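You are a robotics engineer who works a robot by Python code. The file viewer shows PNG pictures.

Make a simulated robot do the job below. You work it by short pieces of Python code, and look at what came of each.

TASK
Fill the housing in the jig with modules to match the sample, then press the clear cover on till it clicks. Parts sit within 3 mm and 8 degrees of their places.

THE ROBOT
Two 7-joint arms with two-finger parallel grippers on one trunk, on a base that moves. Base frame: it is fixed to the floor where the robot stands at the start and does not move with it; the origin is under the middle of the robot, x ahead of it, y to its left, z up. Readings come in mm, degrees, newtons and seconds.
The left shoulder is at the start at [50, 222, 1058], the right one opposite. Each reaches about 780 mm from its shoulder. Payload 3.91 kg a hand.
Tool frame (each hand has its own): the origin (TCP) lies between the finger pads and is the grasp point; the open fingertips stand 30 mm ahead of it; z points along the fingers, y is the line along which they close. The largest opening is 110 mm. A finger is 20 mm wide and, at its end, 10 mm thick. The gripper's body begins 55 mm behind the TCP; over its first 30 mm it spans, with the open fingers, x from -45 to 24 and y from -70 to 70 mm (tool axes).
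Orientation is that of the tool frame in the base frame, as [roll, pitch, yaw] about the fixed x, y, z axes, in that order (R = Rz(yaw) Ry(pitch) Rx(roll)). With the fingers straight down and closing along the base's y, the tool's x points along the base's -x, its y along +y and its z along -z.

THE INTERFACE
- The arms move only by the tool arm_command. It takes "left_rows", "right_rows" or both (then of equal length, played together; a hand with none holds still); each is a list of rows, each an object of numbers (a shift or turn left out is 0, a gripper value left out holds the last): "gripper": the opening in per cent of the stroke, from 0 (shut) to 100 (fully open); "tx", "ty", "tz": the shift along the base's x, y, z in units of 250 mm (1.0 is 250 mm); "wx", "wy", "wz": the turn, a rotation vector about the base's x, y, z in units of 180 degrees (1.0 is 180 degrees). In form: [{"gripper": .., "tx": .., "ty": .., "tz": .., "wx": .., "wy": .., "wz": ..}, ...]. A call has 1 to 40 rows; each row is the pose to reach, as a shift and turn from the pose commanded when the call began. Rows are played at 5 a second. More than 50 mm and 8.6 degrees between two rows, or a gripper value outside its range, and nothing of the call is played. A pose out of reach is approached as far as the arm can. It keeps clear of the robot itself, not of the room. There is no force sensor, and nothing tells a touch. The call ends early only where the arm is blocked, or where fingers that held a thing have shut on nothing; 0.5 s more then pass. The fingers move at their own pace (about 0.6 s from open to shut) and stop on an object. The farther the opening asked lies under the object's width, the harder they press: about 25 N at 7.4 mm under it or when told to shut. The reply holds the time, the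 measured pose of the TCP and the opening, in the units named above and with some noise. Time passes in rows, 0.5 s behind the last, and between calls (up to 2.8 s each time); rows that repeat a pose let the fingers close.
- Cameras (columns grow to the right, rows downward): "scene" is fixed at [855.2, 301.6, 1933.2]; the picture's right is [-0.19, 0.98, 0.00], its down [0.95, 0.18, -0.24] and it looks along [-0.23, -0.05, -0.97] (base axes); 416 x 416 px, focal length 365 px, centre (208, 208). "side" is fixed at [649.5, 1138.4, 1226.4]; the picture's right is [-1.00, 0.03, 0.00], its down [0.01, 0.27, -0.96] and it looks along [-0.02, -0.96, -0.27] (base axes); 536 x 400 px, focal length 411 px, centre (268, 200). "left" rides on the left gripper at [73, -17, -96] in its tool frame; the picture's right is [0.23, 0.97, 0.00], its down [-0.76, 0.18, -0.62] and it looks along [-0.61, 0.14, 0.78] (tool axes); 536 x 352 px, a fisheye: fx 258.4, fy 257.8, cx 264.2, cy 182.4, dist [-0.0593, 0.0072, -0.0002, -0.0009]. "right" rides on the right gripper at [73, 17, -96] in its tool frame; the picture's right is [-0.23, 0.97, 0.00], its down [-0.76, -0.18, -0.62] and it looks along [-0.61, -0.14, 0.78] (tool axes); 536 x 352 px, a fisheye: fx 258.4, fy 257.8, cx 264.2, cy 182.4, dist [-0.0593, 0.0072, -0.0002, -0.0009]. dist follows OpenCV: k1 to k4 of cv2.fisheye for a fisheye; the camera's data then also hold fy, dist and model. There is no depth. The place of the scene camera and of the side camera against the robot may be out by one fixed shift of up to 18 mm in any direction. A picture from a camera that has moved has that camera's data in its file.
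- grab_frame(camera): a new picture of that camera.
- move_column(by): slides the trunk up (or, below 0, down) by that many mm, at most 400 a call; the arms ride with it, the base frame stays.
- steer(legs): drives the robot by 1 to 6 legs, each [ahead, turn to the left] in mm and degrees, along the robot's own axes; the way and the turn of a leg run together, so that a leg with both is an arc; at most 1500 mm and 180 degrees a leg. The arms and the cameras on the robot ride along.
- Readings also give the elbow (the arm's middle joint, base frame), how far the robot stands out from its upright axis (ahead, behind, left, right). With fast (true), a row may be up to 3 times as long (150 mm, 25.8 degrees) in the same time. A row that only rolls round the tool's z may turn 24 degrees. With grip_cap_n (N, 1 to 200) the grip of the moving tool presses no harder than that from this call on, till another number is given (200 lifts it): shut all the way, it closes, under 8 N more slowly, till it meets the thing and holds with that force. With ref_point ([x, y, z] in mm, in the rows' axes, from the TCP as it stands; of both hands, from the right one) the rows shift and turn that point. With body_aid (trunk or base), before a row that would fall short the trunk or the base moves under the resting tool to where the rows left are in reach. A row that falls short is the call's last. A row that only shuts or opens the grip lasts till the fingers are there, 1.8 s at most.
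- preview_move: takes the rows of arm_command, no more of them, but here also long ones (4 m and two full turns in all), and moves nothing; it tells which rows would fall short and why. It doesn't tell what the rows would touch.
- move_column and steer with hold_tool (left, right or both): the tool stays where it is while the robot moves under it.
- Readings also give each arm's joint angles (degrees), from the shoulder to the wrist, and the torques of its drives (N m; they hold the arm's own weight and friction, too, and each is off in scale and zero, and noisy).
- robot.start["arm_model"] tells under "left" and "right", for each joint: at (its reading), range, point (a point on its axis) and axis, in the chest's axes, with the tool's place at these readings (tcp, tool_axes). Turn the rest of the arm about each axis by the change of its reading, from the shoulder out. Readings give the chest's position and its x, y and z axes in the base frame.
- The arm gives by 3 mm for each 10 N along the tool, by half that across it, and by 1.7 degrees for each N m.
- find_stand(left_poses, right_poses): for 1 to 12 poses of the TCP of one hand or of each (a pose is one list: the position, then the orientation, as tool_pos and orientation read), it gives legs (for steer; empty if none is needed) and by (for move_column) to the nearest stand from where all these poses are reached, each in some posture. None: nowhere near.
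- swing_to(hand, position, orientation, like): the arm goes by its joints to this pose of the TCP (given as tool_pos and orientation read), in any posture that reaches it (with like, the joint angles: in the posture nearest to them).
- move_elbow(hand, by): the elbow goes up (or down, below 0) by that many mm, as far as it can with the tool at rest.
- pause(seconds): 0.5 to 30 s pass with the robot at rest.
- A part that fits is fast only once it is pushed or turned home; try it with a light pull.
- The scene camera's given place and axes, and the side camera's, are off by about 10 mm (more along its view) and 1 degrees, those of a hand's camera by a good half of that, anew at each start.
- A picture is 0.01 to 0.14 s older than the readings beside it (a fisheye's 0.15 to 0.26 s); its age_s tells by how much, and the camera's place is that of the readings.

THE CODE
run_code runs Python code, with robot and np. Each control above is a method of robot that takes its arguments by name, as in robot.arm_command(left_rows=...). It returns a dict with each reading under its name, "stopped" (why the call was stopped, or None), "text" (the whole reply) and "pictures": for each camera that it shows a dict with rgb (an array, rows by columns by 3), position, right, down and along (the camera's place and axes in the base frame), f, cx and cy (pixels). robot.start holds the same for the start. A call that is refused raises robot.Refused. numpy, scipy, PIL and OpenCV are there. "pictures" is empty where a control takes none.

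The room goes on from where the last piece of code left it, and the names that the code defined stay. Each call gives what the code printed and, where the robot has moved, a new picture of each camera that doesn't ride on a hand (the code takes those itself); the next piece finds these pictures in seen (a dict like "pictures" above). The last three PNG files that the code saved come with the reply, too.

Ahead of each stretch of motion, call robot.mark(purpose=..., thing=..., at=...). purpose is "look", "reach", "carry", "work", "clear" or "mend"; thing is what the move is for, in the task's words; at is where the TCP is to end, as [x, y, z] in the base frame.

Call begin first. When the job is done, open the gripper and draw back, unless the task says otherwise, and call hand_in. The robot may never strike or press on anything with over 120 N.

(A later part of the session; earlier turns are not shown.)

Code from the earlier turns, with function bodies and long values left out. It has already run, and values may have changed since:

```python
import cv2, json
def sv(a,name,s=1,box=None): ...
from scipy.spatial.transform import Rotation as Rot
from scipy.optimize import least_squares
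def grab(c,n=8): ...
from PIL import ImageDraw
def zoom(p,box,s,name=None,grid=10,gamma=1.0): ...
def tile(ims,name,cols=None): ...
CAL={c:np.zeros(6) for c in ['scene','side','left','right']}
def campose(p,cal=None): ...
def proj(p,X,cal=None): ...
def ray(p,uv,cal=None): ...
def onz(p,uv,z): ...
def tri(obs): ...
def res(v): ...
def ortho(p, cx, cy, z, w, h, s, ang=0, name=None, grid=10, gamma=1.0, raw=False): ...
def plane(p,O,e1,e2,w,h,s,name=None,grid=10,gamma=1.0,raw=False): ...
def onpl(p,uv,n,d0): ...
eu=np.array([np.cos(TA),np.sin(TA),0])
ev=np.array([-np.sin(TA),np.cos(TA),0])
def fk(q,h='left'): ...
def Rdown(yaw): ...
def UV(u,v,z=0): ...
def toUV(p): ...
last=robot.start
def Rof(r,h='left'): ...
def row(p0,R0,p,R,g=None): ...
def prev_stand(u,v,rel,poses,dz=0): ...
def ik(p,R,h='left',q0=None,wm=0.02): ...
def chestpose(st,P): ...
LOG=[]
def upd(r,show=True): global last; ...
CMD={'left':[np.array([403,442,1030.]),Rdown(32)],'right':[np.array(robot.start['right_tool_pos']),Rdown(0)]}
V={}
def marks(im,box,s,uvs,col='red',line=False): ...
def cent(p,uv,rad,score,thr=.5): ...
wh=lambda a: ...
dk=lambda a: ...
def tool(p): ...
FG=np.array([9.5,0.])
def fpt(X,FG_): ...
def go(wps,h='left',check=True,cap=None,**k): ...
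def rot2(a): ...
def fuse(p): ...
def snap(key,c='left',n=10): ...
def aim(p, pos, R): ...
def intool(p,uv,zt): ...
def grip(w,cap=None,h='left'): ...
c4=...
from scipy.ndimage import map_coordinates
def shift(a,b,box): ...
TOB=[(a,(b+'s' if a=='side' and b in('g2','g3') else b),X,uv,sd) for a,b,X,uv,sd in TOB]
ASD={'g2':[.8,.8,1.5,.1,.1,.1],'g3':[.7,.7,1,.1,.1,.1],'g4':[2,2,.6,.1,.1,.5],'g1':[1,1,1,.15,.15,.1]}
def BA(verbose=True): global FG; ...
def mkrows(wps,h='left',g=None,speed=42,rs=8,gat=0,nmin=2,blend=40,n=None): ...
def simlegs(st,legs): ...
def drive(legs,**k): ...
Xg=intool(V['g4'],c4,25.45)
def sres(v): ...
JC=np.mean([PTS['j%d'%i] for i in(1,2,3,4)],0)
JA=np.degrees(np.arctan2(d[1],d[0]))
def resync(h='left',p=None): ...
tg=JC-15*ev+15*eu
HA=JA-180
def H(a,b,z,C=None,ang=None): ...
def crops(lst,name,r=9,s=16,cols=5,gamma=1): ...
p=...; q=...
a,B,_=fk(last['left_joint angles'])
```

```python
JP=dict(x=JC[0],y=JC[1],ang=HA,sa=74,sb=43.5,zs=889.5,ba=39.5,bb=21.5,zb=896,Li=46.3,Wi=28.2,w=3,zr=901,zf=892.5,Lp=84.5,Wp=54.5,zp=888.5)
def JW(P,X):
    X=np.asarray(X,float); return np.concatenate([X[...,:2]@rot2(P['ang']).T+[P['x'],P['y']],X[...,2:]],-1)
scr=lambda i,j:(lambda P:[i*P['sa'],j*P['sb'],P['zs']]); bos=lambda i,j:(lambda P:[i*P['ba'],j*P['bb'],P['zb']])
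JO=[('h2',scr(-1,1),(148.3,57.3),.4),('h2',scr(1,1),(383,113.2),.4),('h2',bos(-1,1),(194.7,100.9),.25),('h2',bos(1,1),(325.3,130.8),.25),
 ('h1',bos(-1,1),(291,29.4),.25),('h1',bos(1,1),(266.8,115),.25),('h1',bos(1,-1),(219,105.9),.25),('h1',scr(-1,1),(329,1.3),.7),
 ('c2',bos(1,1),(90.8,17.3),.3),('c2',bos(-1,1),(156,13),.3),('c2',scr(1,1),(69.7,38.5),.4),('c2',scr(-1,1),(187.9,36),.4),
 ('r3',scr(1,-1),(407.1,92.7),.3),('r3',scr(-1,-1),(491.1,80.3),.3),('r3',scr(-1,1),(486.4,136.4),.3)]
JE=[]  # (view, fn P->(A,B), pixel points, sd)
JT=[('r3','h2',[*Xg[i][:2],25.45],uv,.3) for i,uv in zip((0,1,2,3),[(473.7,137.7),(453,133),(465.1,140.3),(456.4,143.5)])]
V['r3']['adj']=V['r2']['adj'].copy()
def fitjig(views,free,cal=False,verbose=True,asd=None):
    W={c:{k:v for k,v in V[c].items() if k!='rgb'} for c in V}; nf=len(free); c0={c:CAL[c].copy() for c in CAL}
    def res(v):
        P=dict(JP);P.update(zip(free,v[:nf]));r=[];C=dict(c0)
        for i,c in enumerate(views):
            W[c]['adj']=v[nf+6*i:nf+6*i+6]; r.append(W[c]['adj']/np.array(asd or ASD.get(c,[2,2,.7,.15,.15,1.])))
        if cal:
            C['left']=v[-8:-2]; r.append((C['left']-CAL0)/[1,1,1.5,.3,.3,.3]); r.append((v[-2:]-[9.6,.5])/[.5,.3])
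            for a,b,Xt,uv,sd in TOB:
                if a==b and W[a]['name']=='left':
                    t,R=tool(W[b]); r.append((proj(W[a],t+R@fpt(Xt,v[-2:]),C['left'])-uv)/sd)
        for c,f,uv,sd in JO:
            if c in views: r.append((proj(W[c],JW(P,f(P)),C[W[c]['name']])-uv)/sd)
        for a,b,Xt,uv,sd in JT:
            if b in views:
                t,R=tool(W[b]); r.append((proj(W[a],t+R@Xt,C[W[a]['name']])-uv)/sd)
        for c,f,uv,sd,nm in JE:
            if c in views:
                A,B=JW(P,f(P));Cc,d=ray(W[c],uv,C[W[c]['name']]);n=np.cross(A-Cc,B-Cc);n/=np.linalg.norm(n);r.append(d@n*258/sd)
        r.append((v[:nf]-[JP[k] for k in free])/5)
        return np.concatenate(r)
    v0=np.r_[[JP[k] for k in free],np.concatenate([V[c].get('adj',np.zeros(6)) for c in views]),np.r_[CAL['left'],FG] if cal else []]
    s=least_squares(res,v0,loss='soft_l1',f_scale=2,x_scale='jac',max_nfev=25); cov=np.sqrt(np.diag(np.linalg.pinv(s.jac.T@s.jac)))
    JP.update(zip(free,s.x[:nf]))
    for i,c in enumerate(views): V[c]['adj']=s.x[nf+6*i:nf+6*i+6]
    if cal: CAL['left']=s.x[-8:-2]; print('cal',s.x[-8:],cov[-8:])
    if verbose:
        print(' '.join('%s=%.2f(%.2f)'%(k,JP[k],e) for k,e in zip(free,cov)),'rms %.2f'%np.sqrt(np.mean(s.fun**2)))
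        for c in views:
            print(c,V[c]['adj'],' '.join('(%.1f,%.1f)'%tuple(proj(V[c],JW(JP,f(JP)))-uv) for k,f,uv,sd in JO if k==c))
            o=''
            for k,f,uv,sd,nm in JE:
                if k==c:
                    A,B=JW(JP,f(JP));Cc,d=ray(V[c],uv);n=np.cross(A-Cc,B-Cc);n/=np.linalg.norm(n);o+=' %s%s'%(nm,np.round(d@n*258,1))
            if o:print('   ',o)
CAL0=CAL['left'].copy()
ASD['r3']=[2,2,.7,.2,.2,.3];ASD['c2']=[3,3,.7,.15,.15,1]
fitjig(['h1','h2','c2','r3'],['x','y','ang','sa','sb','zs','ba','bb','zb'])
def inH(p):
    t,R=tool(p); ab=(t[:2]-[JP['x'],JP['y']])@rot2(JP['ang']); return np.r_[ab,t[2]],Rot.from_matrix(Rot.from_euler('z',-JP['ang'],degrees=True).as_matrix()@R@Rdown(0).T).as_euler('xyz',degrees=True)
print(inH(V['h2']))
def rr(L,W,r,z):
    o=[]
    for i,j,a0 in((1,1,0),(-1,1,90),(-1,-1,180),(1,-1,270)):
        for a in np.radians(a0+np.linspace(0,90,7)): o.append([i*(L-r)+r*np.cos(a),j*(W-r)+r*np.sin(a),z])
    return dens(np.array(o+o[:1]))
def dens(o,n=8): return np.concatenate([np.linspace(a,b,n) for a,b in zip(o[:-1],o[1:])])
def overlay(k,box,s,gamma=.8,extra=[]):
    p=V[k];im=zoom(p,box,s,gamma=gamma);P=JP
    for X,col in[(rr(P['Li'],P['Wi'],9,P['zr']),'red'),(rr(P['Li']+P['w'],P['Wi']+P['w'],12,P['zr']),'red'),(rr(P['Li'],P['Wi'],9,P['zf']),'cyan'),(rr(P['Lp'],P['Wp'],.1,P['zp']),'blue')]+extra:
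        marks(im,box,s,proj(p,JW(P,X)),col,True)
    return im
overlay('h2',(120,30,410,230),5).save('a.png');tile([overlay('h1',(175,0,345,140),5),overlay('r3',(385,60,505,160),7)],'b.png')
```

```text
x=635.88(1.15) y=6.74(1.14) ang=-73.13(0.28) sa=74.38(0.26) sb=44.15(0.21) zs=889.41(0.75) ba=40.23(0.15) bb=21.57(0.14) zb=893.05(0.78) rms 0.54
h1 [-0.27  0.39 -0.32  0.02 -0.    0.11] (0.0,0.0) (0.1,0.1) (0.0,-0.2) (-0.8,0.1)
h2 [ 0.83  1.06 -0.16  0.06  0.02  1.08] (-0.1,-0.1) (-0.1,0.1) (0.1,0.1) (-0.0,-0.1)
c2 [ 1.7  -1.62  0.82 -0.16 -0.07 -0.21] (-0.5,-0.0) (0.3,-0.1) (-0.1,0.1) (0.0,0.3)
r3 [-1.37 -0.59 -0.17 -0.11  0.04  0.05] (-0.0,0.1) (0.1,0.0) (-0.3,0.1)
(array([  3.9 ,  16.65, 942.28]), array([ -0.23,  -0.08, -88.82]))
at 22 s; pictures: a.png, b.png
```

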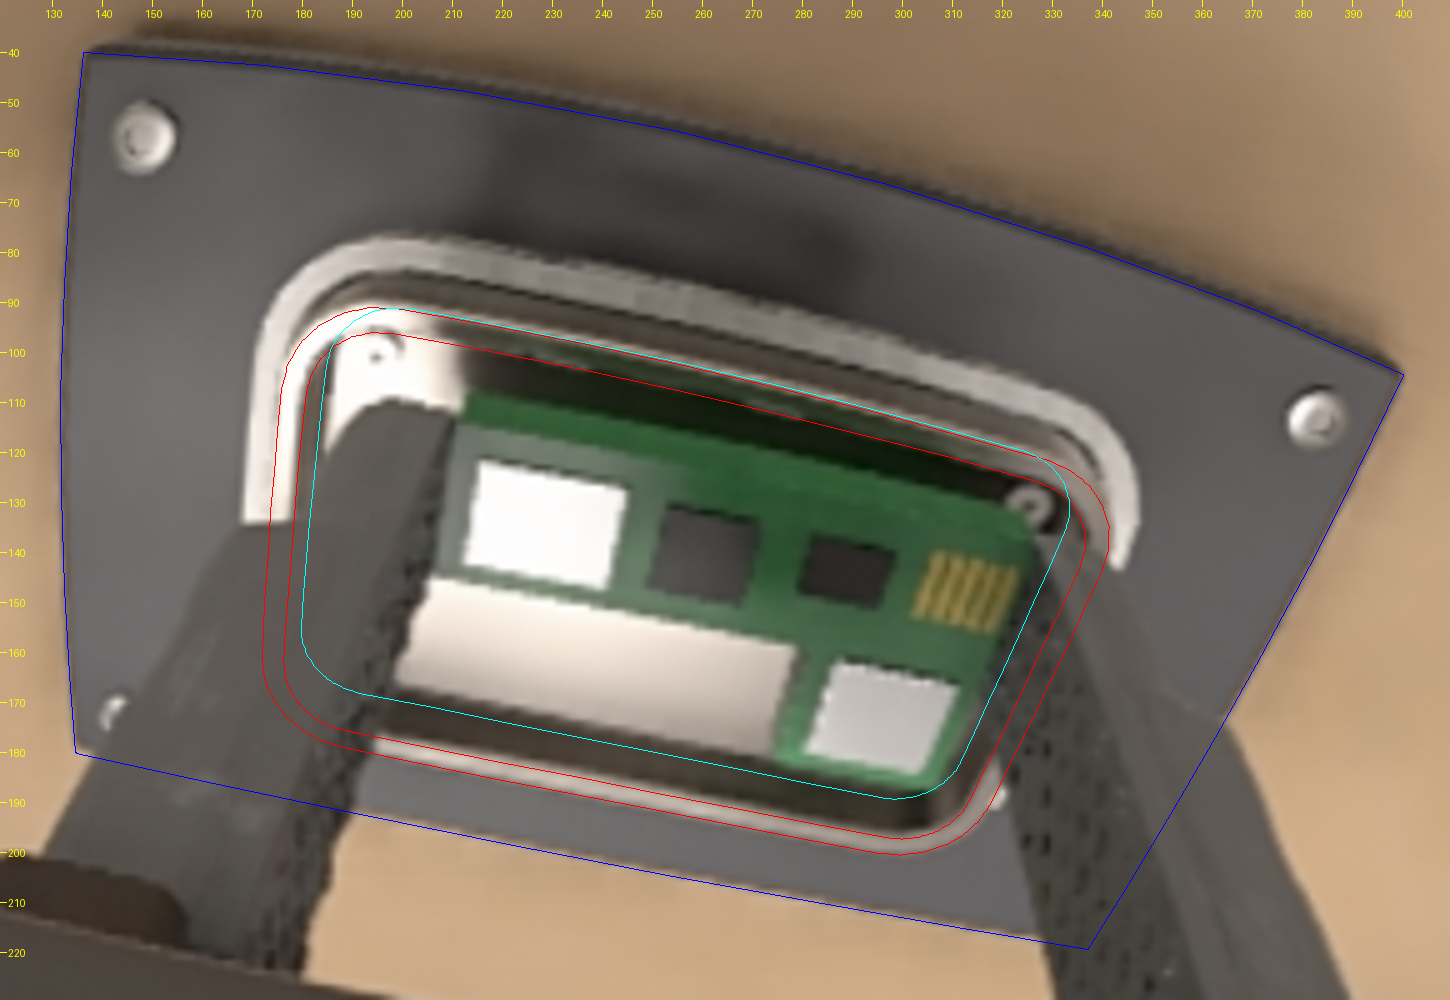

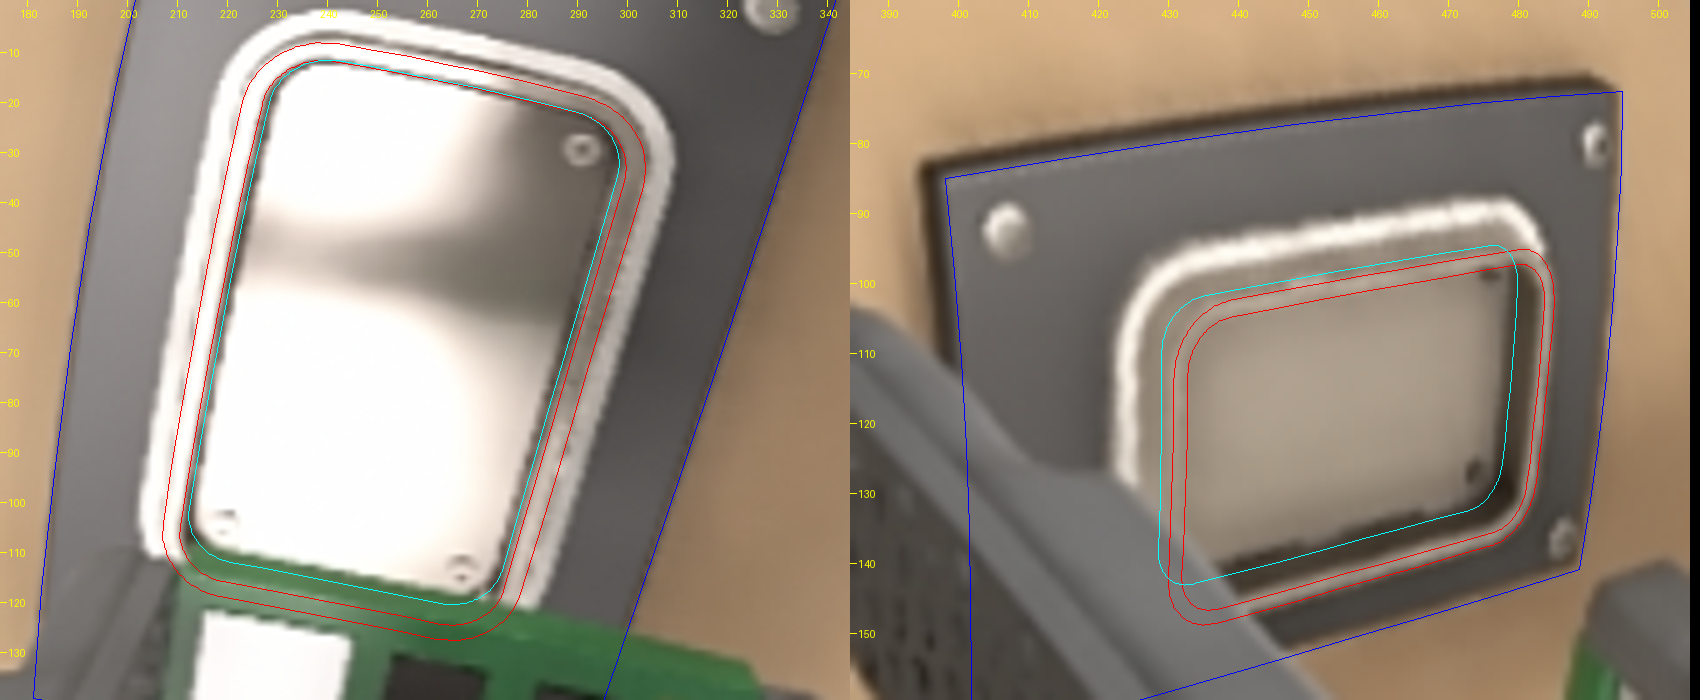

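```python
from scipy.ndimage import gaussian_filter1d
def edge(p,A,B,pol=0,rg=2.5,nch=2,out=None,chan=None,ridge=False):
    # image points on the edge near the 3D line A-B; pol>0: brighter toward the side 'out' (3D direction)
    img=p['rgb'].mean(2) if chan is None else p['rgb']@np.array(chan,float); o=[]
    for k in range(nch):
        X=np.linspace(A+(B-A)*k/nch,A+(B-A)*(k+1)/nch,31);uv=proj(p,X);tg=np.gradient(uv,axis=0);n=np.c_[-tg[:,1],tg[:,0]];n/=np.linalg.norm(n,axis=1)[:,None]
        if out is not None and (proj(p,X[15]+out)-uv[15])@n[15]<0:n=-n
        of=np.arange(-rg-2,rg+2.01,.1);Q=uv[:,None]+of[None,:,None]*n[:,None]
        pr=map_coordinates(img,[Q[...,1],Q[...,0]],order=1,mode='nearest').mean(0)
        g=gaussian_filter1d(pr,4,order=0 if ridge else 1);g=g*pol if pol else abs(g);g=np.where(abs(of)<=rg,g,-1e9);o.append(uv[15]+of[g.argmax()]*n[15])
    return np.array(o)
def addE(k,kind,side,lo,hi,pol,sd=.3,rg=2.2,nch=2,**kw):
    ax=0 if side[1]=='a' else 1;sg=1 if side[0]=='+' else -1
    def f(P):
        h=P['Li'] if ax==0 else P['Wi']
        h,z={'in':(h,P['zr']),'out':(h+P['w'],P['zr']),'mid':(h+P['w']/2,P['zr']),'floor':(h,P['zf']),'plate':(P['Lp'] if ax==0 else P['Wp'],P['zp'])}[kind]
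        return [[sg*h,lo,z],[sg*h,hi,z]] if ax==0 else [[lo,sg*h,z],[hi,sg*h,z]]
    A,B=JW(JP,f(JP));o=np.zeros(3);o[ax]=sg;o=JW(JP,o)-JW(JP,np.zeros(3))
    JE.append((k,f,edge(V[k],A,B,pol,rg,nch,o,ridge=(kind=='mid'),**kw),sd,kind+side))
JP.update(zf=891,zr=900.5);JE=[]
for a in [('in','-b',-28,35,1),('out','-b',-28,35,-1),('floor','-b',-28,15,-1),('out','+b',-25,35,-1),('in','+b',-25,35,1),('in','-a',4,18,1),('floor','-a',12,19,-1),('in','+a',-21,-16,1,.5,2,1),
          ('plate','-a',-50,50,1),('plate','+a',-20,50,1),('plate','-b',-35,60,1)]: addE('h2',*a)
for a in [('in','-b',-30,35,1,.5),('in','+b',10,35,1,.5),('in','-a',-18,3,1,.5),('plate','-b',-40,45,1),('plate','+b',-60,40,1)]: addE('h1',*a)
for a in [('mid','-a',-18,18,1),('mid','+b',-35,15,1),('mid','-b',-35,30,1),('mid','+a',-18,0,1),('floor','-a',-18,15,-1,.4),('floor','+b',-30,15,-1,.4),('plate','+b',-80,10,1),('plate','-a',-50,50,1)]: addE('r3',*a)
for a in [('plate','+b',-80,80,1),('plate','+a',10,50,1),('in','+b',-35,35,1,.5)]: addE('c2',*a)
ALLP=list(JP)
fitjig(['h1','h2','c2','r3'],ALLP,cal=True)
print(inH(V['h2']))
gpx=[(211,113.5),(327.2,138),(306.6,187.6),(274.3,181.6),(281,159.2),(206.3,144.6)]
print(intool(V['g4'],gpx,25.7))
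print([proj(V[a],tool(V[b])[0]+tool(V[b])[1]@Xt)-uv for a,b,Xt,uv,sd in JT])
```

```text
cal [-0.74  2.45 11.32 -0.23 -0.23 -0.11  9.58  0.54] [0.39 0.44 0.55 0.18 0.15 0.1  0.11 0.18]
x=635.90(1.15) y=6.83(1.14) ang=-73.11(0.27) sa=74.21(0.33) sb=43.99(0.22) zs=889.55(0.72) ba=40.06(0.19) bb=21.48(0.14) zb=893.25(0.70) Li=46.50(0.23) Wi=27.97(0.15) w=3.62(0.15) zr=900.29(0.64) zf=888.87(0.71) Lp=85.27(0.45) Wp=54.97(0.31) zp=887.18(0.80) rms 0.67
h1 [-0.08  0.37 -0.52  0.03 -0.03  0.2 ] (-0.0,-0.1) (-0.0,0.1) (-0.1,-0.3) (-0.8,-0.2)
     in-b[0.2 0.2] in+b[ 0.  -0.1] in-a[-0.2 -0.3] plate-b[0.1 0. ] plate+b[0.  0.1]
h2 [0.87 1.05 0.19 0.09 0.02 1.11] (-0.1,-0.2) (0.0,0.1) (0.0,0.1) (-0.1,-0.1)
     in-b[-0.   0.1] out-b[-0.3 -0.2] floor-b[0.2 0.1] out+b[-0.3 -0.2] in+b[0.3 0.2] in-a[-0.7 -1. ] floor-a[0.9 1.1] in+a[-0.2] plate-a[-0.  0.] plate+a[-0.1  0.1] plate-b[0.1 0.1]
c2 [ 1.54 -2.03  0.46 -0.1  -0.05 -0.12] (-0.4,0.0) (0.2,0.0) (0.0,0.1) (0.0,0.4)
     plate+b[-0.1  0. ] plate+a[-0.   0.1] in+b[-0.4 -0.2]
r3 [-1.54 -0.55 -0.07 -0.1  -0.03  0.05] (0.1,0.1) (-0.0,0.0) (-0.3,-0.1)
     mid-a[0.  0.1] mid+b[0.1 0.1] mid-b[-0.1 -0.2] mid+a[-0.  -0.1] floor-a[-0.1 -0.2] floor+b[-0.1 -0.1] plate+b[0.1 0.2] plate-a[ 0.  -0.1]
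(array([  4.  ,  16.67, 942.6 ]), array([ -0.25,  -0.07, -88.81]))
[[ 10.61 -29.78  25.7 ]
 [ 10.66  30.23  25.7 ]
 [-23.62  30.31  25.7 ]
 [-23.61  10.73  25.7 ]
 [ -7.94  10.38  25.7 ]
 [ -7.68 -30.    25.7 ]]
[array([ 0.06, -0.15]), array([-0.38, -0.23]), array([0.05, 0.02]), array([0.53, 0.22])]
at 22 s; pictures: none, as the robot has not moved
```

```python
def step(k,a,b,z,yaw=None,g=None,**kw):
    # move so that the tool, as measured in view k, comes to (a,b,z,yaw) in the housing's frame
    cur,e=inH(V[k]); d=np.r_[rot2(JP['ang'])@[a-cur[0],b-cur[1]],z-cur[2]]
    R=CMD['left'][1] if yaw is None else Rot.from_euler('z',(yaw-e[2]+180)%360-180,degrees=True).as_matrix()@CMD['left'][1]
    return go([(CMD['left'][0]+d,R)],g=g,**{**dict(speed=12,nmin=3),**kw})
step('h2',3.85,16.9,935.5)
p=snap('h3');q=snap('r5','right')
def track(k,ref,pts,rad=7):
    # follow model points from view ref into view k by matching rectified patches
    for f,sd in pts:
        X=JW(JP,f(JP)); s=4
        A=ortho(V[ref],*X,2*rad,2*rad,s,JP['ang'],raw=True).mean(2).astype(np.float32);B=ortho(V[k],*X,2*rad+10,2*rad+10,s,JP['ang'],raw=True).mean(2).astype(np.float32)
        m=cv2.matchTemplate(B,A,cv2.TM_CCOEFF_NORMED);m=cv2.resize(m,None,fx=5,fy=5,interpolation=cv2.INTER_CUBIC);j,i=np.unravel_index(m.argmax(),m.shape)
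        d=np.array([((i+.5)/5-.5)/s-5,-(((j+.5)/5-.5)/s-5),0]); print('track',d,m.max().round(2))
        JO.append((k,f,proj(V[k],JW(JP,np.array(f(JP))+d)),sd))
def locate(k,ref,pts,edges,rad=6):
    global JO,JE
    JO=[o for o in JO if o[0]!=k];JE=[o for o in JE if o[0]!=k]
    if 'adj' not in V[k]: V[k]['adj']=V[ref]['adj'].copy()
    if pts: track(k,ref,pts,rad);fitjig([k],[],verbose=False)
    for it in range(2):
        JE=[o for o in JE if o[0]!=k]
        for a in edges: addE(k,*a)
        fitjig([k],[],verbose=it==1)
    print(k,inH(V[k]))
EG=[('in','-b',-25,10,1),('out','-b',-25,10,-1),('out','+b',-25,35,-1),('plate','-a',-50,50,1),('plate','+a',-15,50,1),('plate','-b',-30,50,1)]
locate('h3','h2',[(scr(-1,1),.3),(scr(1,1),.3)],EG)
overlay('h3',(120,30,410,230),5).save('a.png')
```

```text
{'stopped': None, 't': 23.3, 'left_tool_pos': [652.3, 7.6, 934.5], 'left_orientation': [-179.8, 0.0, 17.2], 'left_width': 60.6, 'left_joint angles': [98.0, -4.7, -86.1, 81.2, 97.5, -94.6, -78.0], 'left_joint torques': [12.37, 0.63, 4.85, 0.37, -0.04, -0.1, -0.04], 'robot x, y, heading': [270.2, 101.7, 1.5], 'chest position': [270.9, 104.5, 1058.4]}
h3 cam [652.98   7.2  935.87] read [652.3   7.6 934.5] cmd [652.41   8.44 934.4 ]
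r5 cam [ 610.87 -226.9  1040.99] read [ 609.7 -226.2 1040.7] cmd [ 610.31 -226.17 1040.91]
track [ 0.25 -0.95  0.  ] 0.99
track [-0.4  1.7  0. ] 0.99
 rms 0.43
h3 [ 0.89  0.55  0.74  0.03 -0.01  0.09] (0.1,-0.1) (0.1,-0.1)
     in-b[ 0.  -0.1] out-b[-0.2 -0.1] out+b[-0.1 -0.1] plate-a[ 0.1 -0. ] plate+a[-0.1  0.1] plate-b[0.2 0.2]
h3 (array([  4.12,  17.24, 935.9 ]), array([ -0.14,  -0.01, -89.7 ]))
at 23 s; pictures: scene, side, a.png
```

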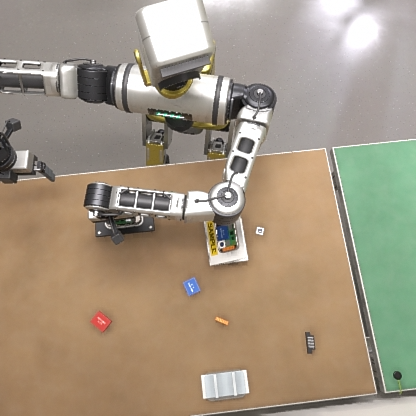

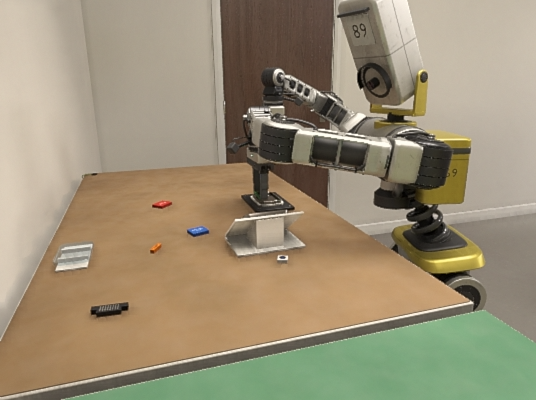

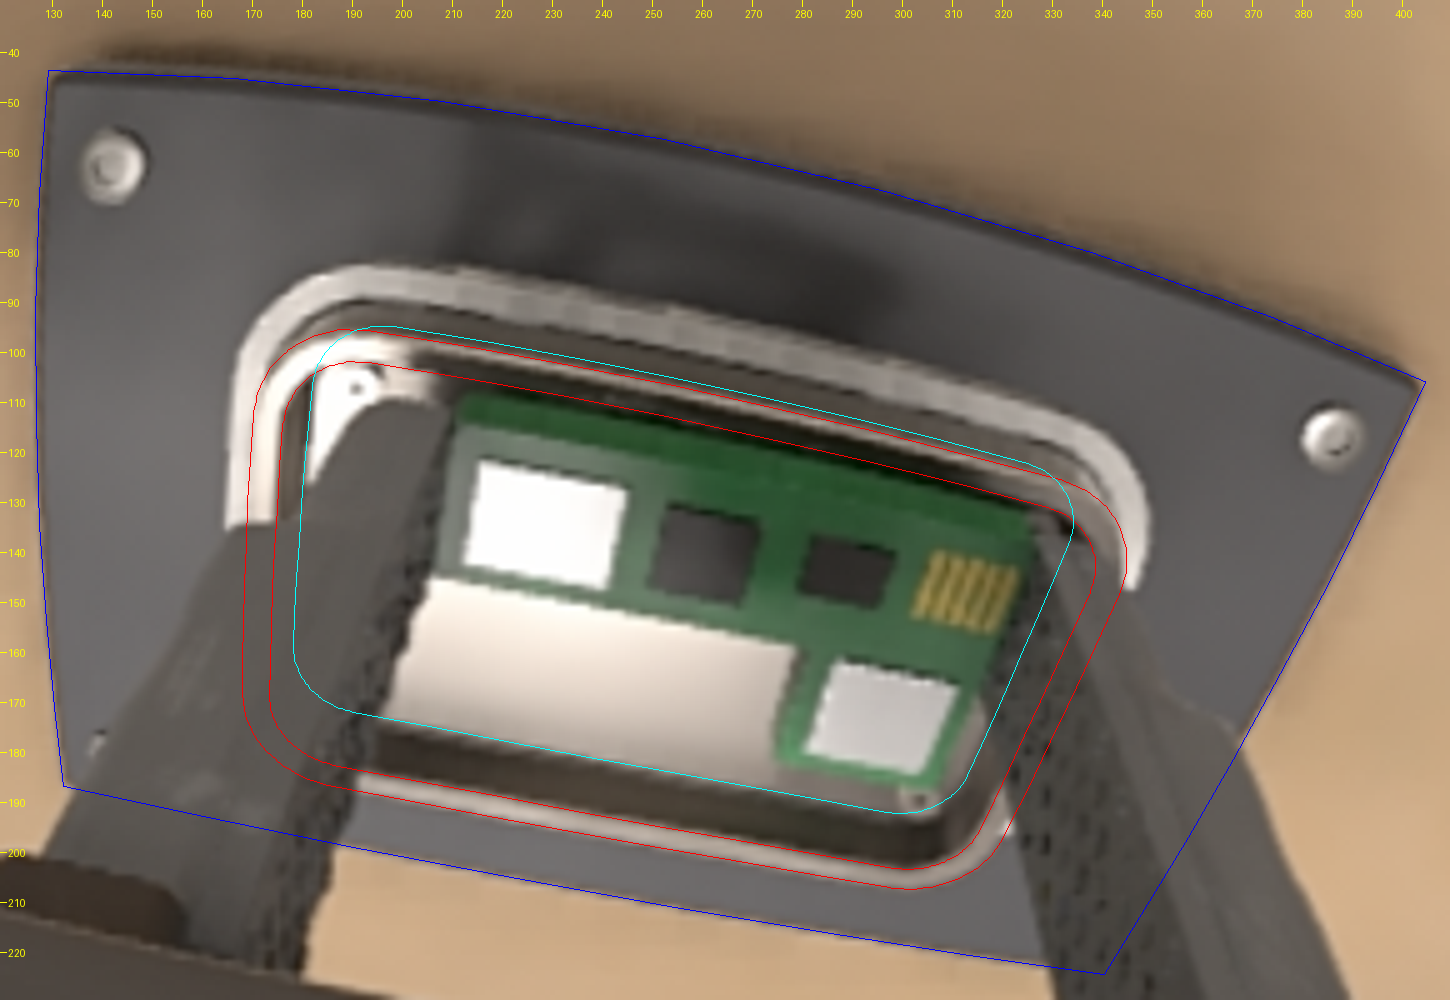

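```python
def mkrows(wps,h='left',g=None,speed=42,rs=8,gat=0,nmin=2,blend=40,n=None):
    p0,R0=CMD[h]; Ps=[p0]+[np.array(w[0],float) for w in wps]; W=[np.zeros(3)]
    for w in wps:
        rv=Rot.from_matrix(w[1]@R0.T).as_rotvec(); a=np.linalg.norm(rv)
        if a>1e-6:
            alt=rv*(a-2*np.pi)/a
            if np.linalg.norm(alt-W[-1])<np.linalg.norm(rv-W[-1]): rv=alt
        W.append(rv)
    Q=np.c_[np.array(Ps),np.array(W)]; pts=[Q[0]]
    for i in range(1,len(Q)-1):
        a,b,c=Q[i-1],Q[i],Q[i+1]; la=np.linalg.norm((a-b)[:3])+1e-9; lc=np.linalg.norm((c-b)[:3])+1e-9
        A=b+(a-b)*min(.5,blend/la); C=b+(c-b)*min(.5,blend/lc)
        for t in np.linspace(0,1,12): pts.append((1-t)**2*A+2*t*(1-t)*b+t*t*C)
    pts.append(Q[-1]); pts=np.array(pts); d=np.diff(pts,axis=0)
    ds=np.maximum(np.linalg.norm(d[:,:3],axis=1)/speed,np.degrees(np.linalg.norm(d[:,3:],axis=1))/rs)+1e-9; s=np.r_[0,np.cumsum(ds)]
    N=max(nmin,n or 0)
    while True:
        k=np.arange(N); v=np.minimum(np.interp(k,[0,1,2],[.35,.75,1]),np.interp(N-1-k,[0,1,2,3,4,5],[.002,.015,.16,.48,.82,1]))
        if v.sum()>=s[-1]: break
        N+=1
    ss=np.cumsum(v)/v.sum()*s[-1]; out=np.stack([np.interp(ss,s,pts[:,j]) for j in range(6)],1); rows=[]
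    for i,o in enumerate(out):
        dd=(o[:3]-p0)/250; w=o[3:]/np.pi
        r=dict(tx=float(dd[0]),ty=float(dd[1]),tz=float(dd[2]),wx=float(w[0]),wy=float(w[1]),wz=float(w[2]))
        if g is not None and (i+1)/N>=gat: r['gripper']=float(np.clip(g/1.1,0,100))
        rows.append(r)
    return rows
def steps(k,pts,yaw=None,g=None,**kw):
    cur,e=inH(V[k])
    R=CMD['left'][1] if yaw is None else Rot.from_euler('z',(yaw-e[2]+180)%360-180,degrees=True).as_matrix()@CMD['left'][1]
    return go([(CMD['left'][0]+np.r_[rot2(JP['ang'])@[a-cur[0],b-cur[1]],z-cur[2]],R) for a,b,z in pts],g=g,**{**dict(speed=5,nmin=4,blend=1),**kw})
steps('h3',[(4,16.5,934.5),(4,16.5,932),(4,17.15,930.4)],speed=3)
p=snap('h4');q=snap('r6','right')
locate('h4','h3',[(scr(-1,1),.3),(scr(1,1),.3)],EG[1:])
tile([zoom(p,(150,70,370,220),5,gamma=.8),zoom(q,(410,80,500,160),7)],'a.png')
```

```text
{'stopped': None, 't': 24.8, 'left_tool_pos': [651.4, 8.2, 932.4], 'left_orientation': [179.7, -0.1, 17.0], 'left_width': 60.6, 'left_joint angles': [97.6, -4.4, -86.2, 82.0, 97.0, -94.0, -77.6], 'left_joint torques': [10.81, 0.94, 3.78, 0.77, 0.15, -0.44, -0.07], 'robot x, y, heading': [270.2, 101.6, 1.5], 'chest position': [270.8, 104.4, 1058.5]}
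h4 cam [651.24   7.98 931.51] read [651.4   8.2 932.4] cmd [652.29   8.53 928.9 ]
r6 cam [ 610.68 -227.01 1040.9 ] read [ 609.6 -226.3 1040.7] cmd [ 610.31 -226.17 1040.91]
track [-1.2  -0.35  0.  ] 0.99
track [-0.35 -0.35  0.  ] 1.0
 rms 0.43
h4 [ 1.18 -0.2   0.    0.03 -0.03  0.1 ] (0.0,-0.1) (0.0,-0.0)
     out-b[-0.3 -0.3] out+b[ 0.1 -0.1] plate-a[-0. -0.] plate+a[-0.   0.1] plate-b[0.2 0.2]
h4 (array([  3.9 ,  16.28, 931.91]), array([  0.18,   0.06, -89.73]))
at 25 s; pictures: scene, side
```

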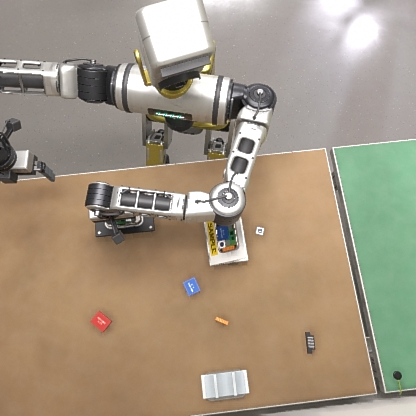

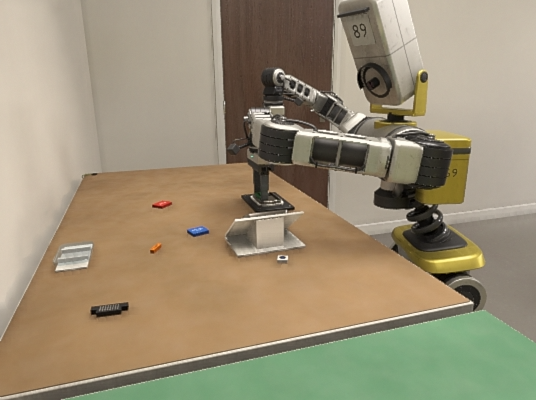

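```python
p=V['h4'];q=V['r6']
tile([zoom(V[k],(160,80,360,215),6,gamma=.6) for k in('h3','h4')],'d1.png',1)
tile([zoom(V[k],(415,95,495,160),10,gamma=.7) for k in('r5','r6')],'d2.png')
print(shift(V['h3'],V['h4'],(245,125,318,155)),shift(V['h3'],V['h4'],(280,158,312,186)),shift(V['h3'],V['h4'],(211,118,248,147)))
```

```text
(array([-0.3 ,  0.71], dtype=float32), 0.8915914995327715) (array([ 0.05, -0.02], dtype=float32), 0.9983607159739036) (array([-0.02, -0.01], dtype=float32), 0.9996629644661492)
at 25 s; pictures: d1.png, d2.png
```

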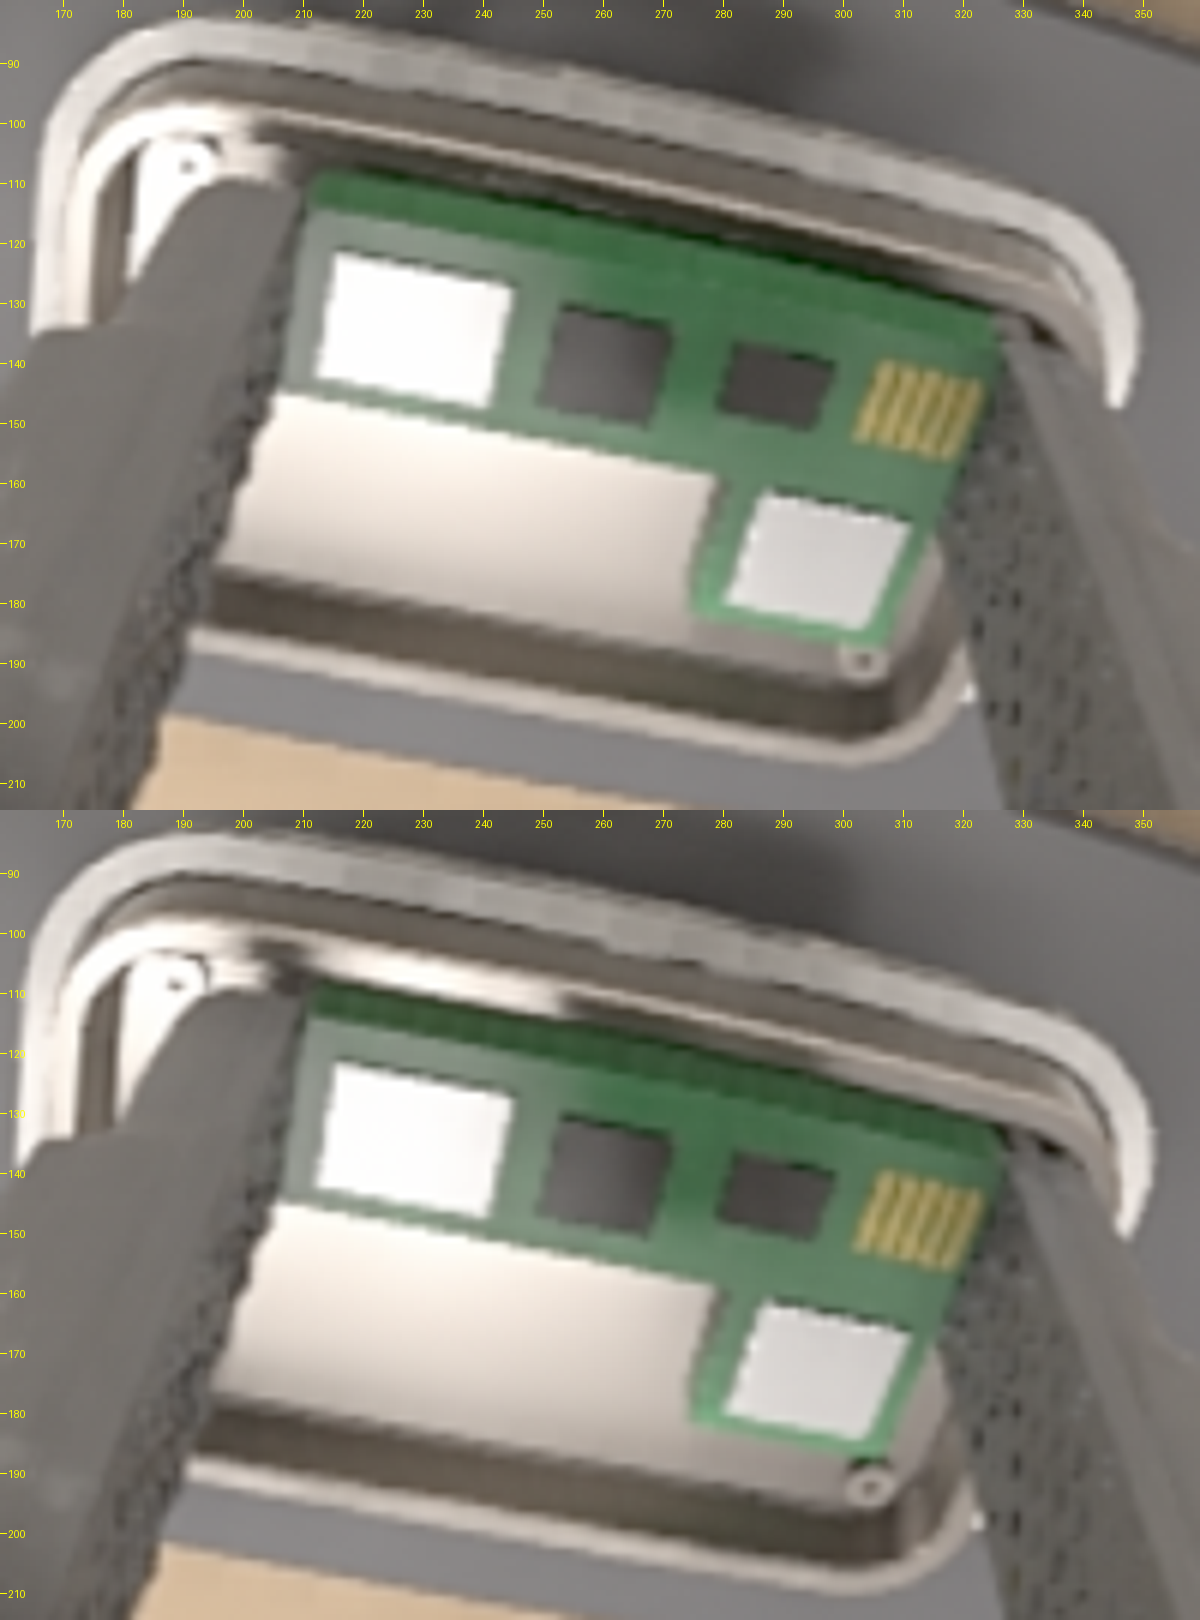

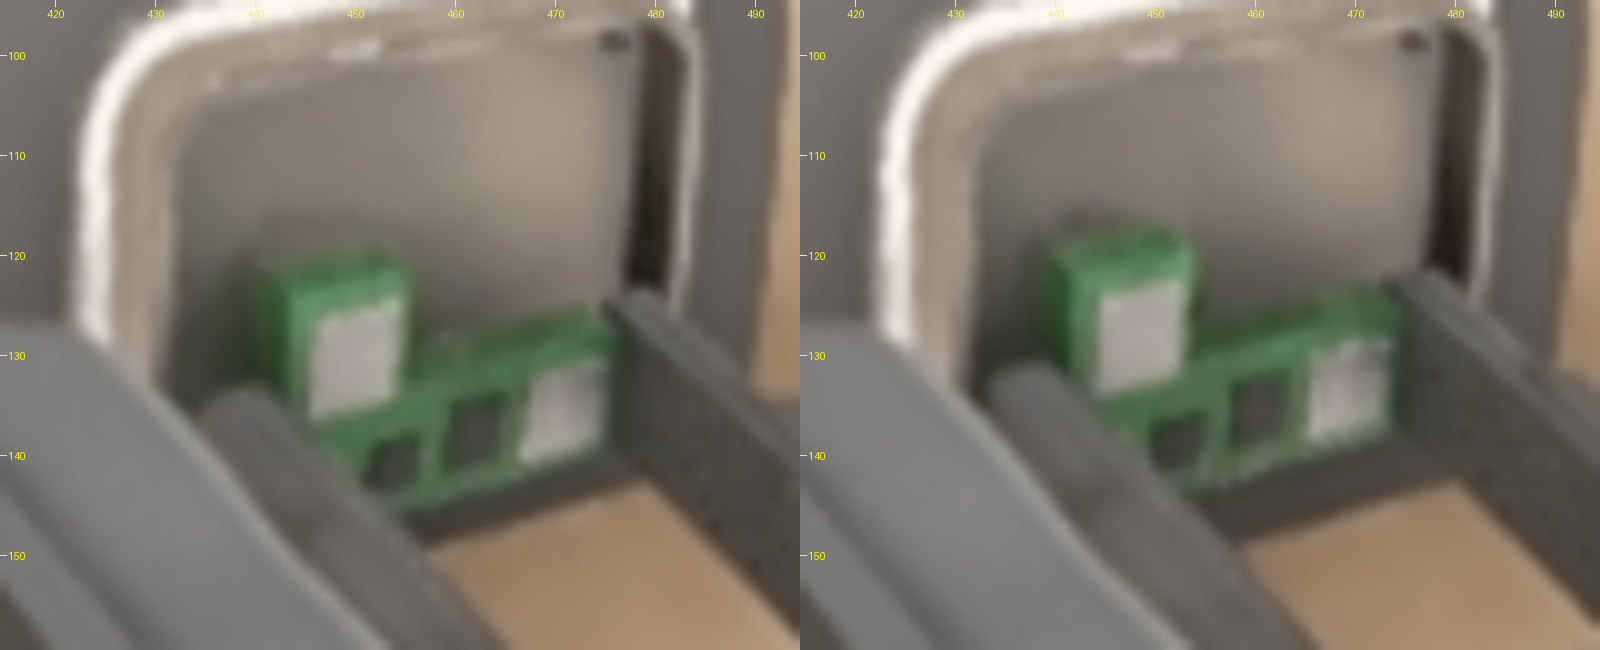

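```python
for k in('g4','c1','h2','h3','h4'):
    p=V[k];t,R=tool(p)
    e=edge(p,t+R@[10.7,-28,33],t+R@[10.7,28,33],-1,2.5,4,R@[1,0,0],chan=[-.6,1,-.4])
    o=''
    if k[0]=='h': o=((onz(p,e,JP['zr'])[:,:2]-[JP['x'],JP['y']])@rot2(JP['ang']))[:,1]
    print(k,intool(p,e,33)[:,0],'b on rim plane',o)
def jac(r,h='left'):
    q=np.array(r[h+'_joint angles']);a,B,_=fk(q,h);J=[];Rc=np.array(r['chest axes']).T
    for i in range(7):
        d=np.zeros(7);d[i]=.1;a2,B2,_=fk(q+d,h);J.append(np.r_[Rc@(a2-a)/1000,Rc@Rot.from_matrix(B2@B.T).as_rotvec()]/np.radians(.1))
    return np.array(J)
J=jac(last);dt=np.array(LOG[-1]['left_joint torques'])-LOG[-2]['left_joint torques'];print(dt)
sd=np.array([.4,.4,.25,.25,.06,.06,.04]);t,R=tool(V['h4'])
for nm,X in[('finger',[8,39,30]),('board mid',[10.6,0,33]),('board +',[10.6,30,33]),('board -',[10.6,-30,33])]:
    rr_=R@X/1000;A=J[:,:3]+np.cross(J[:,3:],rr_);F,res_,*_=np.linalg.lstsq(A/sd[:,None],-dt/sd,rcond=None);print(nm,np.r_[F[:2]@rot2(JP['ang']),F[2]],res_)
tile([ortho(V[k],*JW(JP,[5,22,JP['zr']]),110,30,14,JP['ang'],grid=2 if 0 else 4,gamma=.6) for k in('h2','h3','h4')],'d3.png',1)
```

```text
g4 [10.47 10.47 10.41 10.4 ] b on rim plane 
c1 [10.47 10.47 10.41 10.4 ] b on rim plane 
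h2 [10.59 10.59 10.53 10.46] b on rim plane [22.61 22.96 23.23 23.51]
h3 [10.76 10.76 10.7  10.58] b on rim plane [26.71 26.8  26.83 26.8 ]
h4 [10.47 10.7  10.82 10.64] b on rim plane [27.32 27.59 27.75 27.63]
[-1.56  0.31 -1.07  0.4   0.19 -0.34 -0.03]
finger [1.15 0.44 3.12] [2.57]
board mid [1.64 0.39 3.24] [3.02]
board + [1.24 0.41 3.15] [2.67]
board - [2.07 0.34 3.3 ] [3.79]
at 25 s; pictures: d3.png
```

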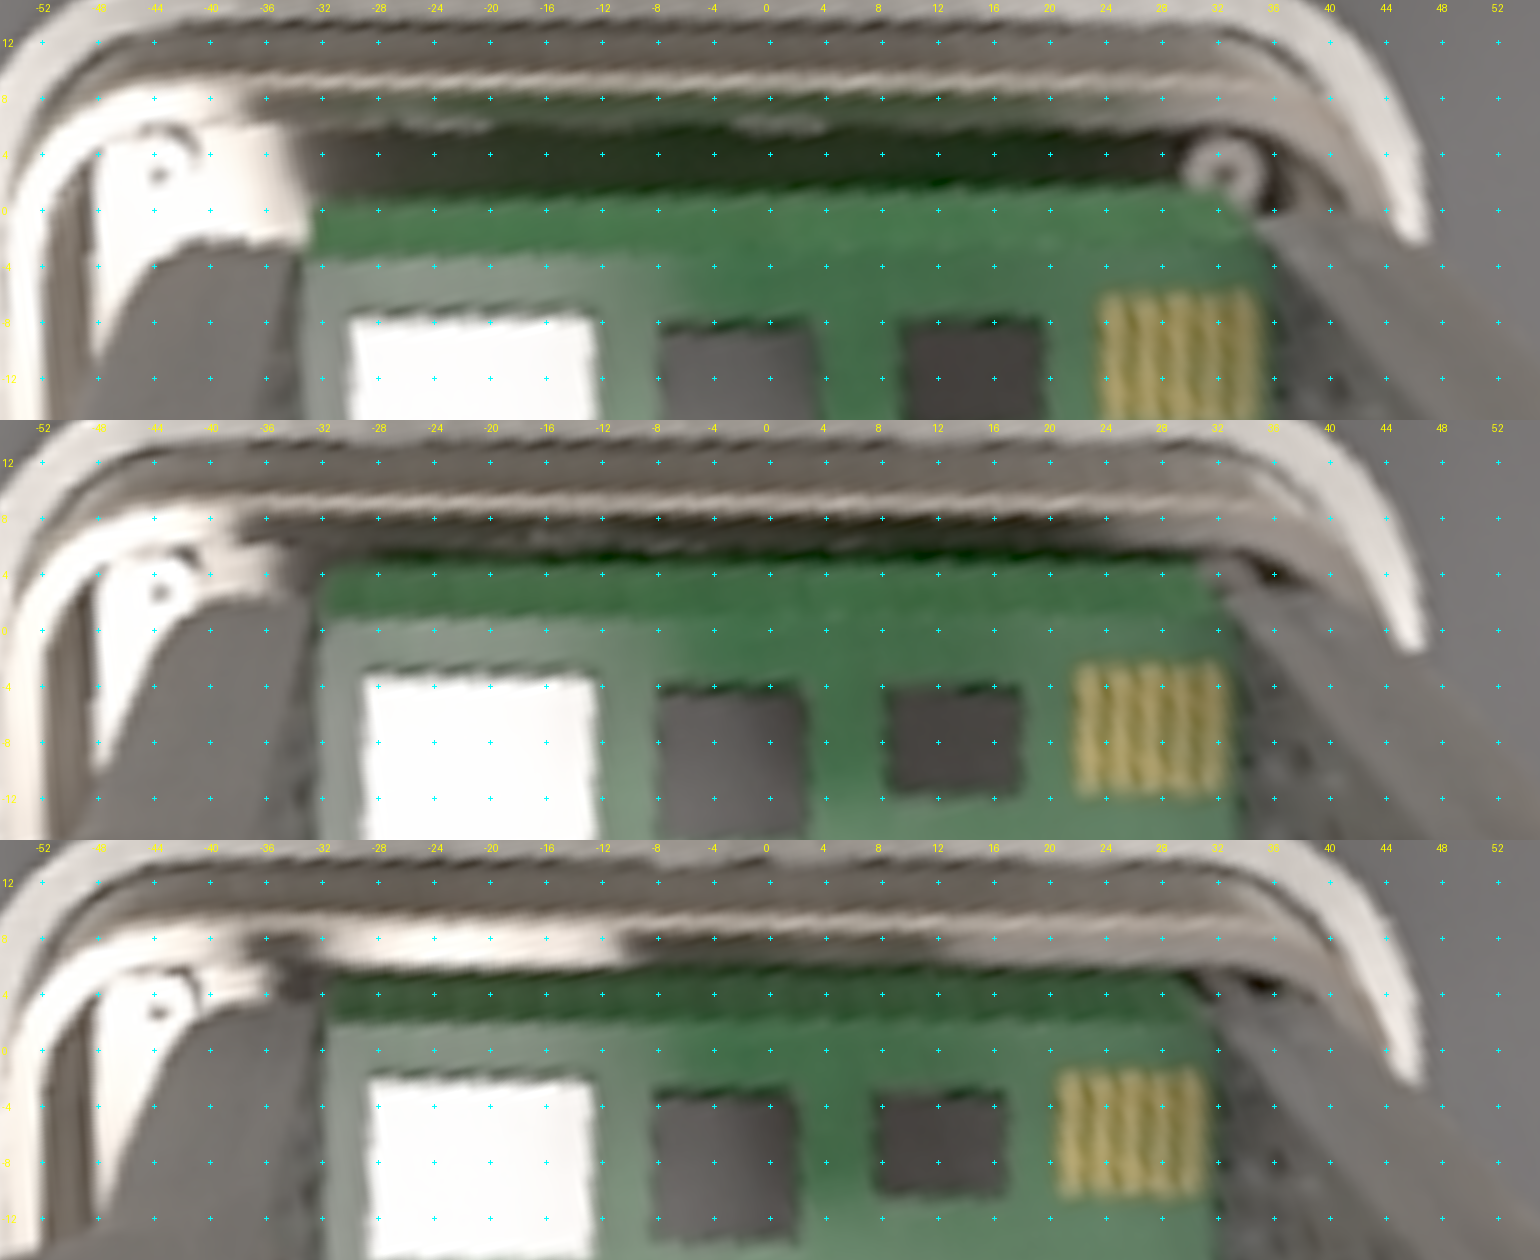

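```python
robot.mark(purpose='clear',thing='green board module',at=[float(x) for x in CMD['left'][0]+[0,0,60]])
grip(65.5)
p=snap('h5');q=snap('r7','right')
EG2=EG[1:]
locate('h5','h4',[(scr(-1,1),.3),(scr(1,1),.3)],EG2)
tile([zoom(p,(150,70,370,220),5,gamma=.8),zoom(q,(410,80,500,160),7)],'e1.png')
ortho(p,*JW(JP,[0,0,896.3]),110,70,12,JP['ang'],'e2.png',grid=5,gamma=.7)
```

```text
{'stopped': None, 't': 26.0, 'left_tool_pos': [651.2, 8.2, 932.4], 'left_orientation': [179.7, 0.2, 17.1], 'left_width': 66.7, 'left_joint angles': [97.5, -4.4, -86.1, 81.9, 97.0, -94.0, -77.8], 'left_joint torques': [11.37, 0.26, 3.26, -0.58, -0.32, -0.26, -0.09], 'robot x, y, heading': [270.2, 101.6, 1.5], 'chest position': [270.6, 104.6, 1058.5]}
h5 cam [651.6    7.52 931.96] read [651.2   8.2 932.4] cmd [652.29   8.53 928.9 ]
r7 cam [ 610.51 -226.83 1041.22] read [ 609.4 -226.1 1040.9] cmd [ 610.31 -226.17 1040.91]
track [0.1  0.15 0.  ] 1.0
track [0.55 0.35 0.  ] 0.99
 rms 0.46
h5 [ 0.83  0.03 -0.37 -0.01 -0.03  0.05] (-0.0,0.0) (-0.1,0.1)
     out-b[-0.2 -0.2] out+b[ 0.4 -0.1] plate-a[-0.1 -0. ] plate+a[-0.1  0. ] plate-b[0.2 0.1]
h5 (array([  3.81,  15.98, 931.78]), array([  0.24,  -0.13, -89.78]))
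at 26 s; pictures: scene, side, e2.png
```

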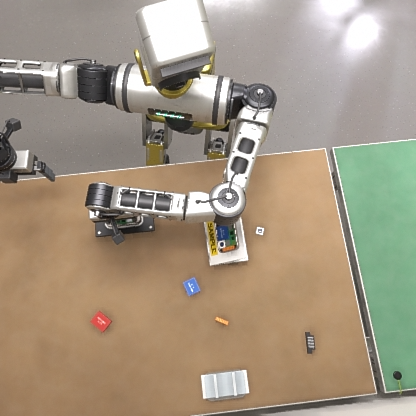

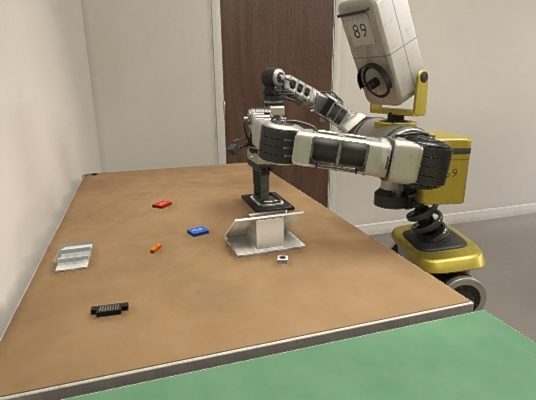

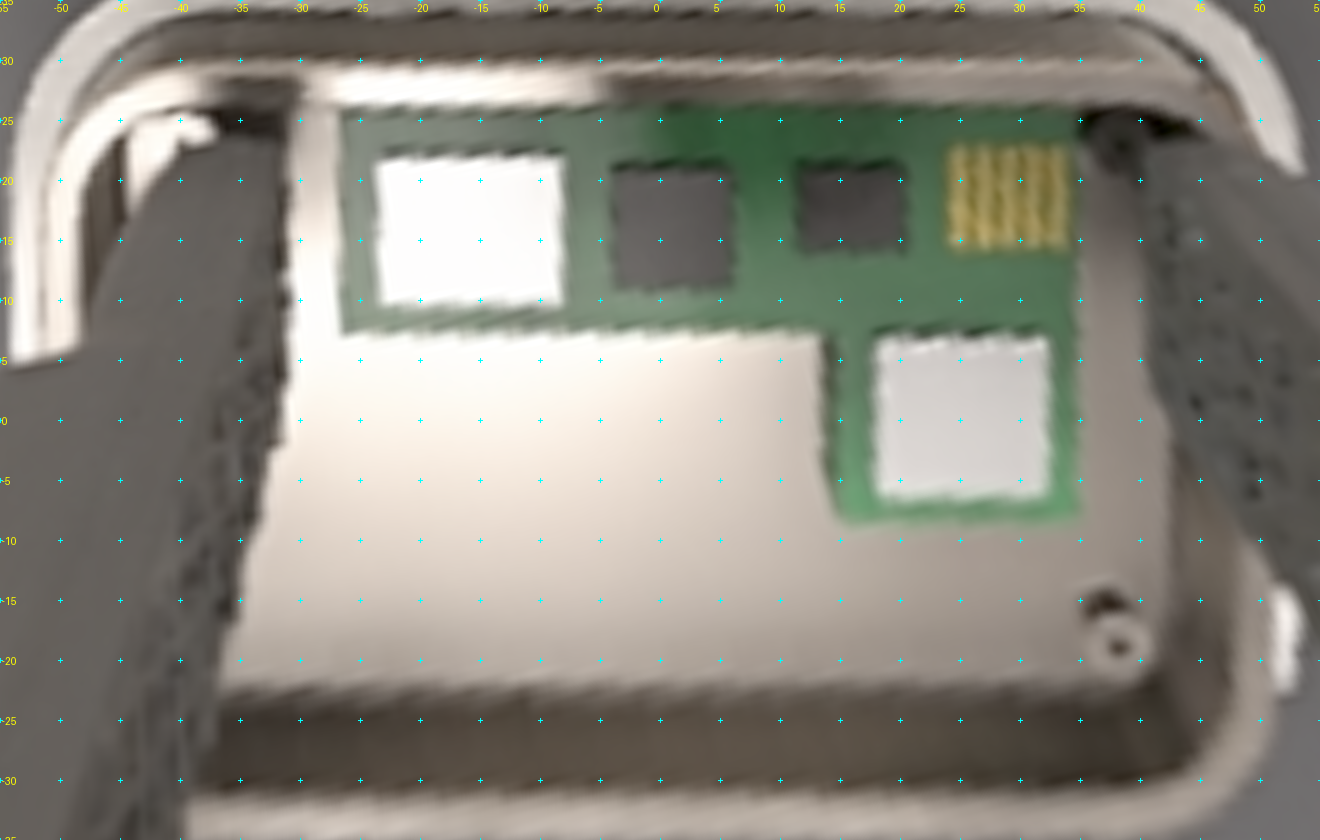

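```python
def toH(X): X=np.asarray(X,float); return np.concatenate([(X[...,:2]-[JP['x'],JP['y']])@rot2(JP['ang']),X[...,2:]],-1)
def oH(k,z,w=110,h=70,s=7,a=0,b=0,**kw): return ortho(V[k],*JW(JP,[a,b,z]),w,h,s,JP['ang'],**{**dict(grid=5,gamma=.75),**kw})
tile([oH('h5',897),oH('h5',899)]+[ (V['r7'].update(adj=V['r3']['adj'].copy()),oH('r7',z))[1] for z in(897,899)],'e1.png',2)
p=V['h5']
cc=[cent(p,proj(p,JW(JP,[-16,16,896.3])),22,wh)[0],cent(p,proj(p,JW(JP,[25,0,896.3])),14,lambda a:a[...,2]-a[...,1])[0],cent(p,proj(p,JW(JP,[16,18,896.3])),11,dk)[0]]
Xg=intool(V['g4'],c4,25.45);print(np.linalg.norm(Xg[0]-Xg[1]),np.linalg.norm(Xg[0]-Xg[3]))
for z in(897,898,899):
    X=toH(onz(p,cc,z));print(z,X[:,:2].ravel(),np.linalg.norm(X[0]-X[1]),np.linalg.norm(X[0]-X[2]))
print(shift(V['r3'],V['r7'],(392,78,420,100)),shift(V['r3'],V['r7'],(470,65,498,92)),proj(V['r7'],JW(JP,[0,0,890]))-proj(V['r3'],JW(JP,[0,0,890])))
zoom(V['r7'],(420,100,485,150),16,'e2.png',grid=5,gamma=.7)
```

```text
42.92545745014335 30.931610920545733
897 [-15.86  16.16  24.73   1.29  15.48  18.95] 43.22970408968268 31.467489225843593
898 [-15.83  16.68  24.43   1.93  15.26  19.45] 42.880024628540696 31.21295279290484
899 [-15.8   17.2   24.13   2.57  15.03  19.95] 42.5303451673987 30.958416359966144
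(array([-0.1,  0.1], dtype=float32), 0.9936440473809344) (array([-0.09,  0.06], dtype=float32), 0.9964506216127634) [-0.28  0.01]
at 26 s; pictures: e1.png, e2.png
```

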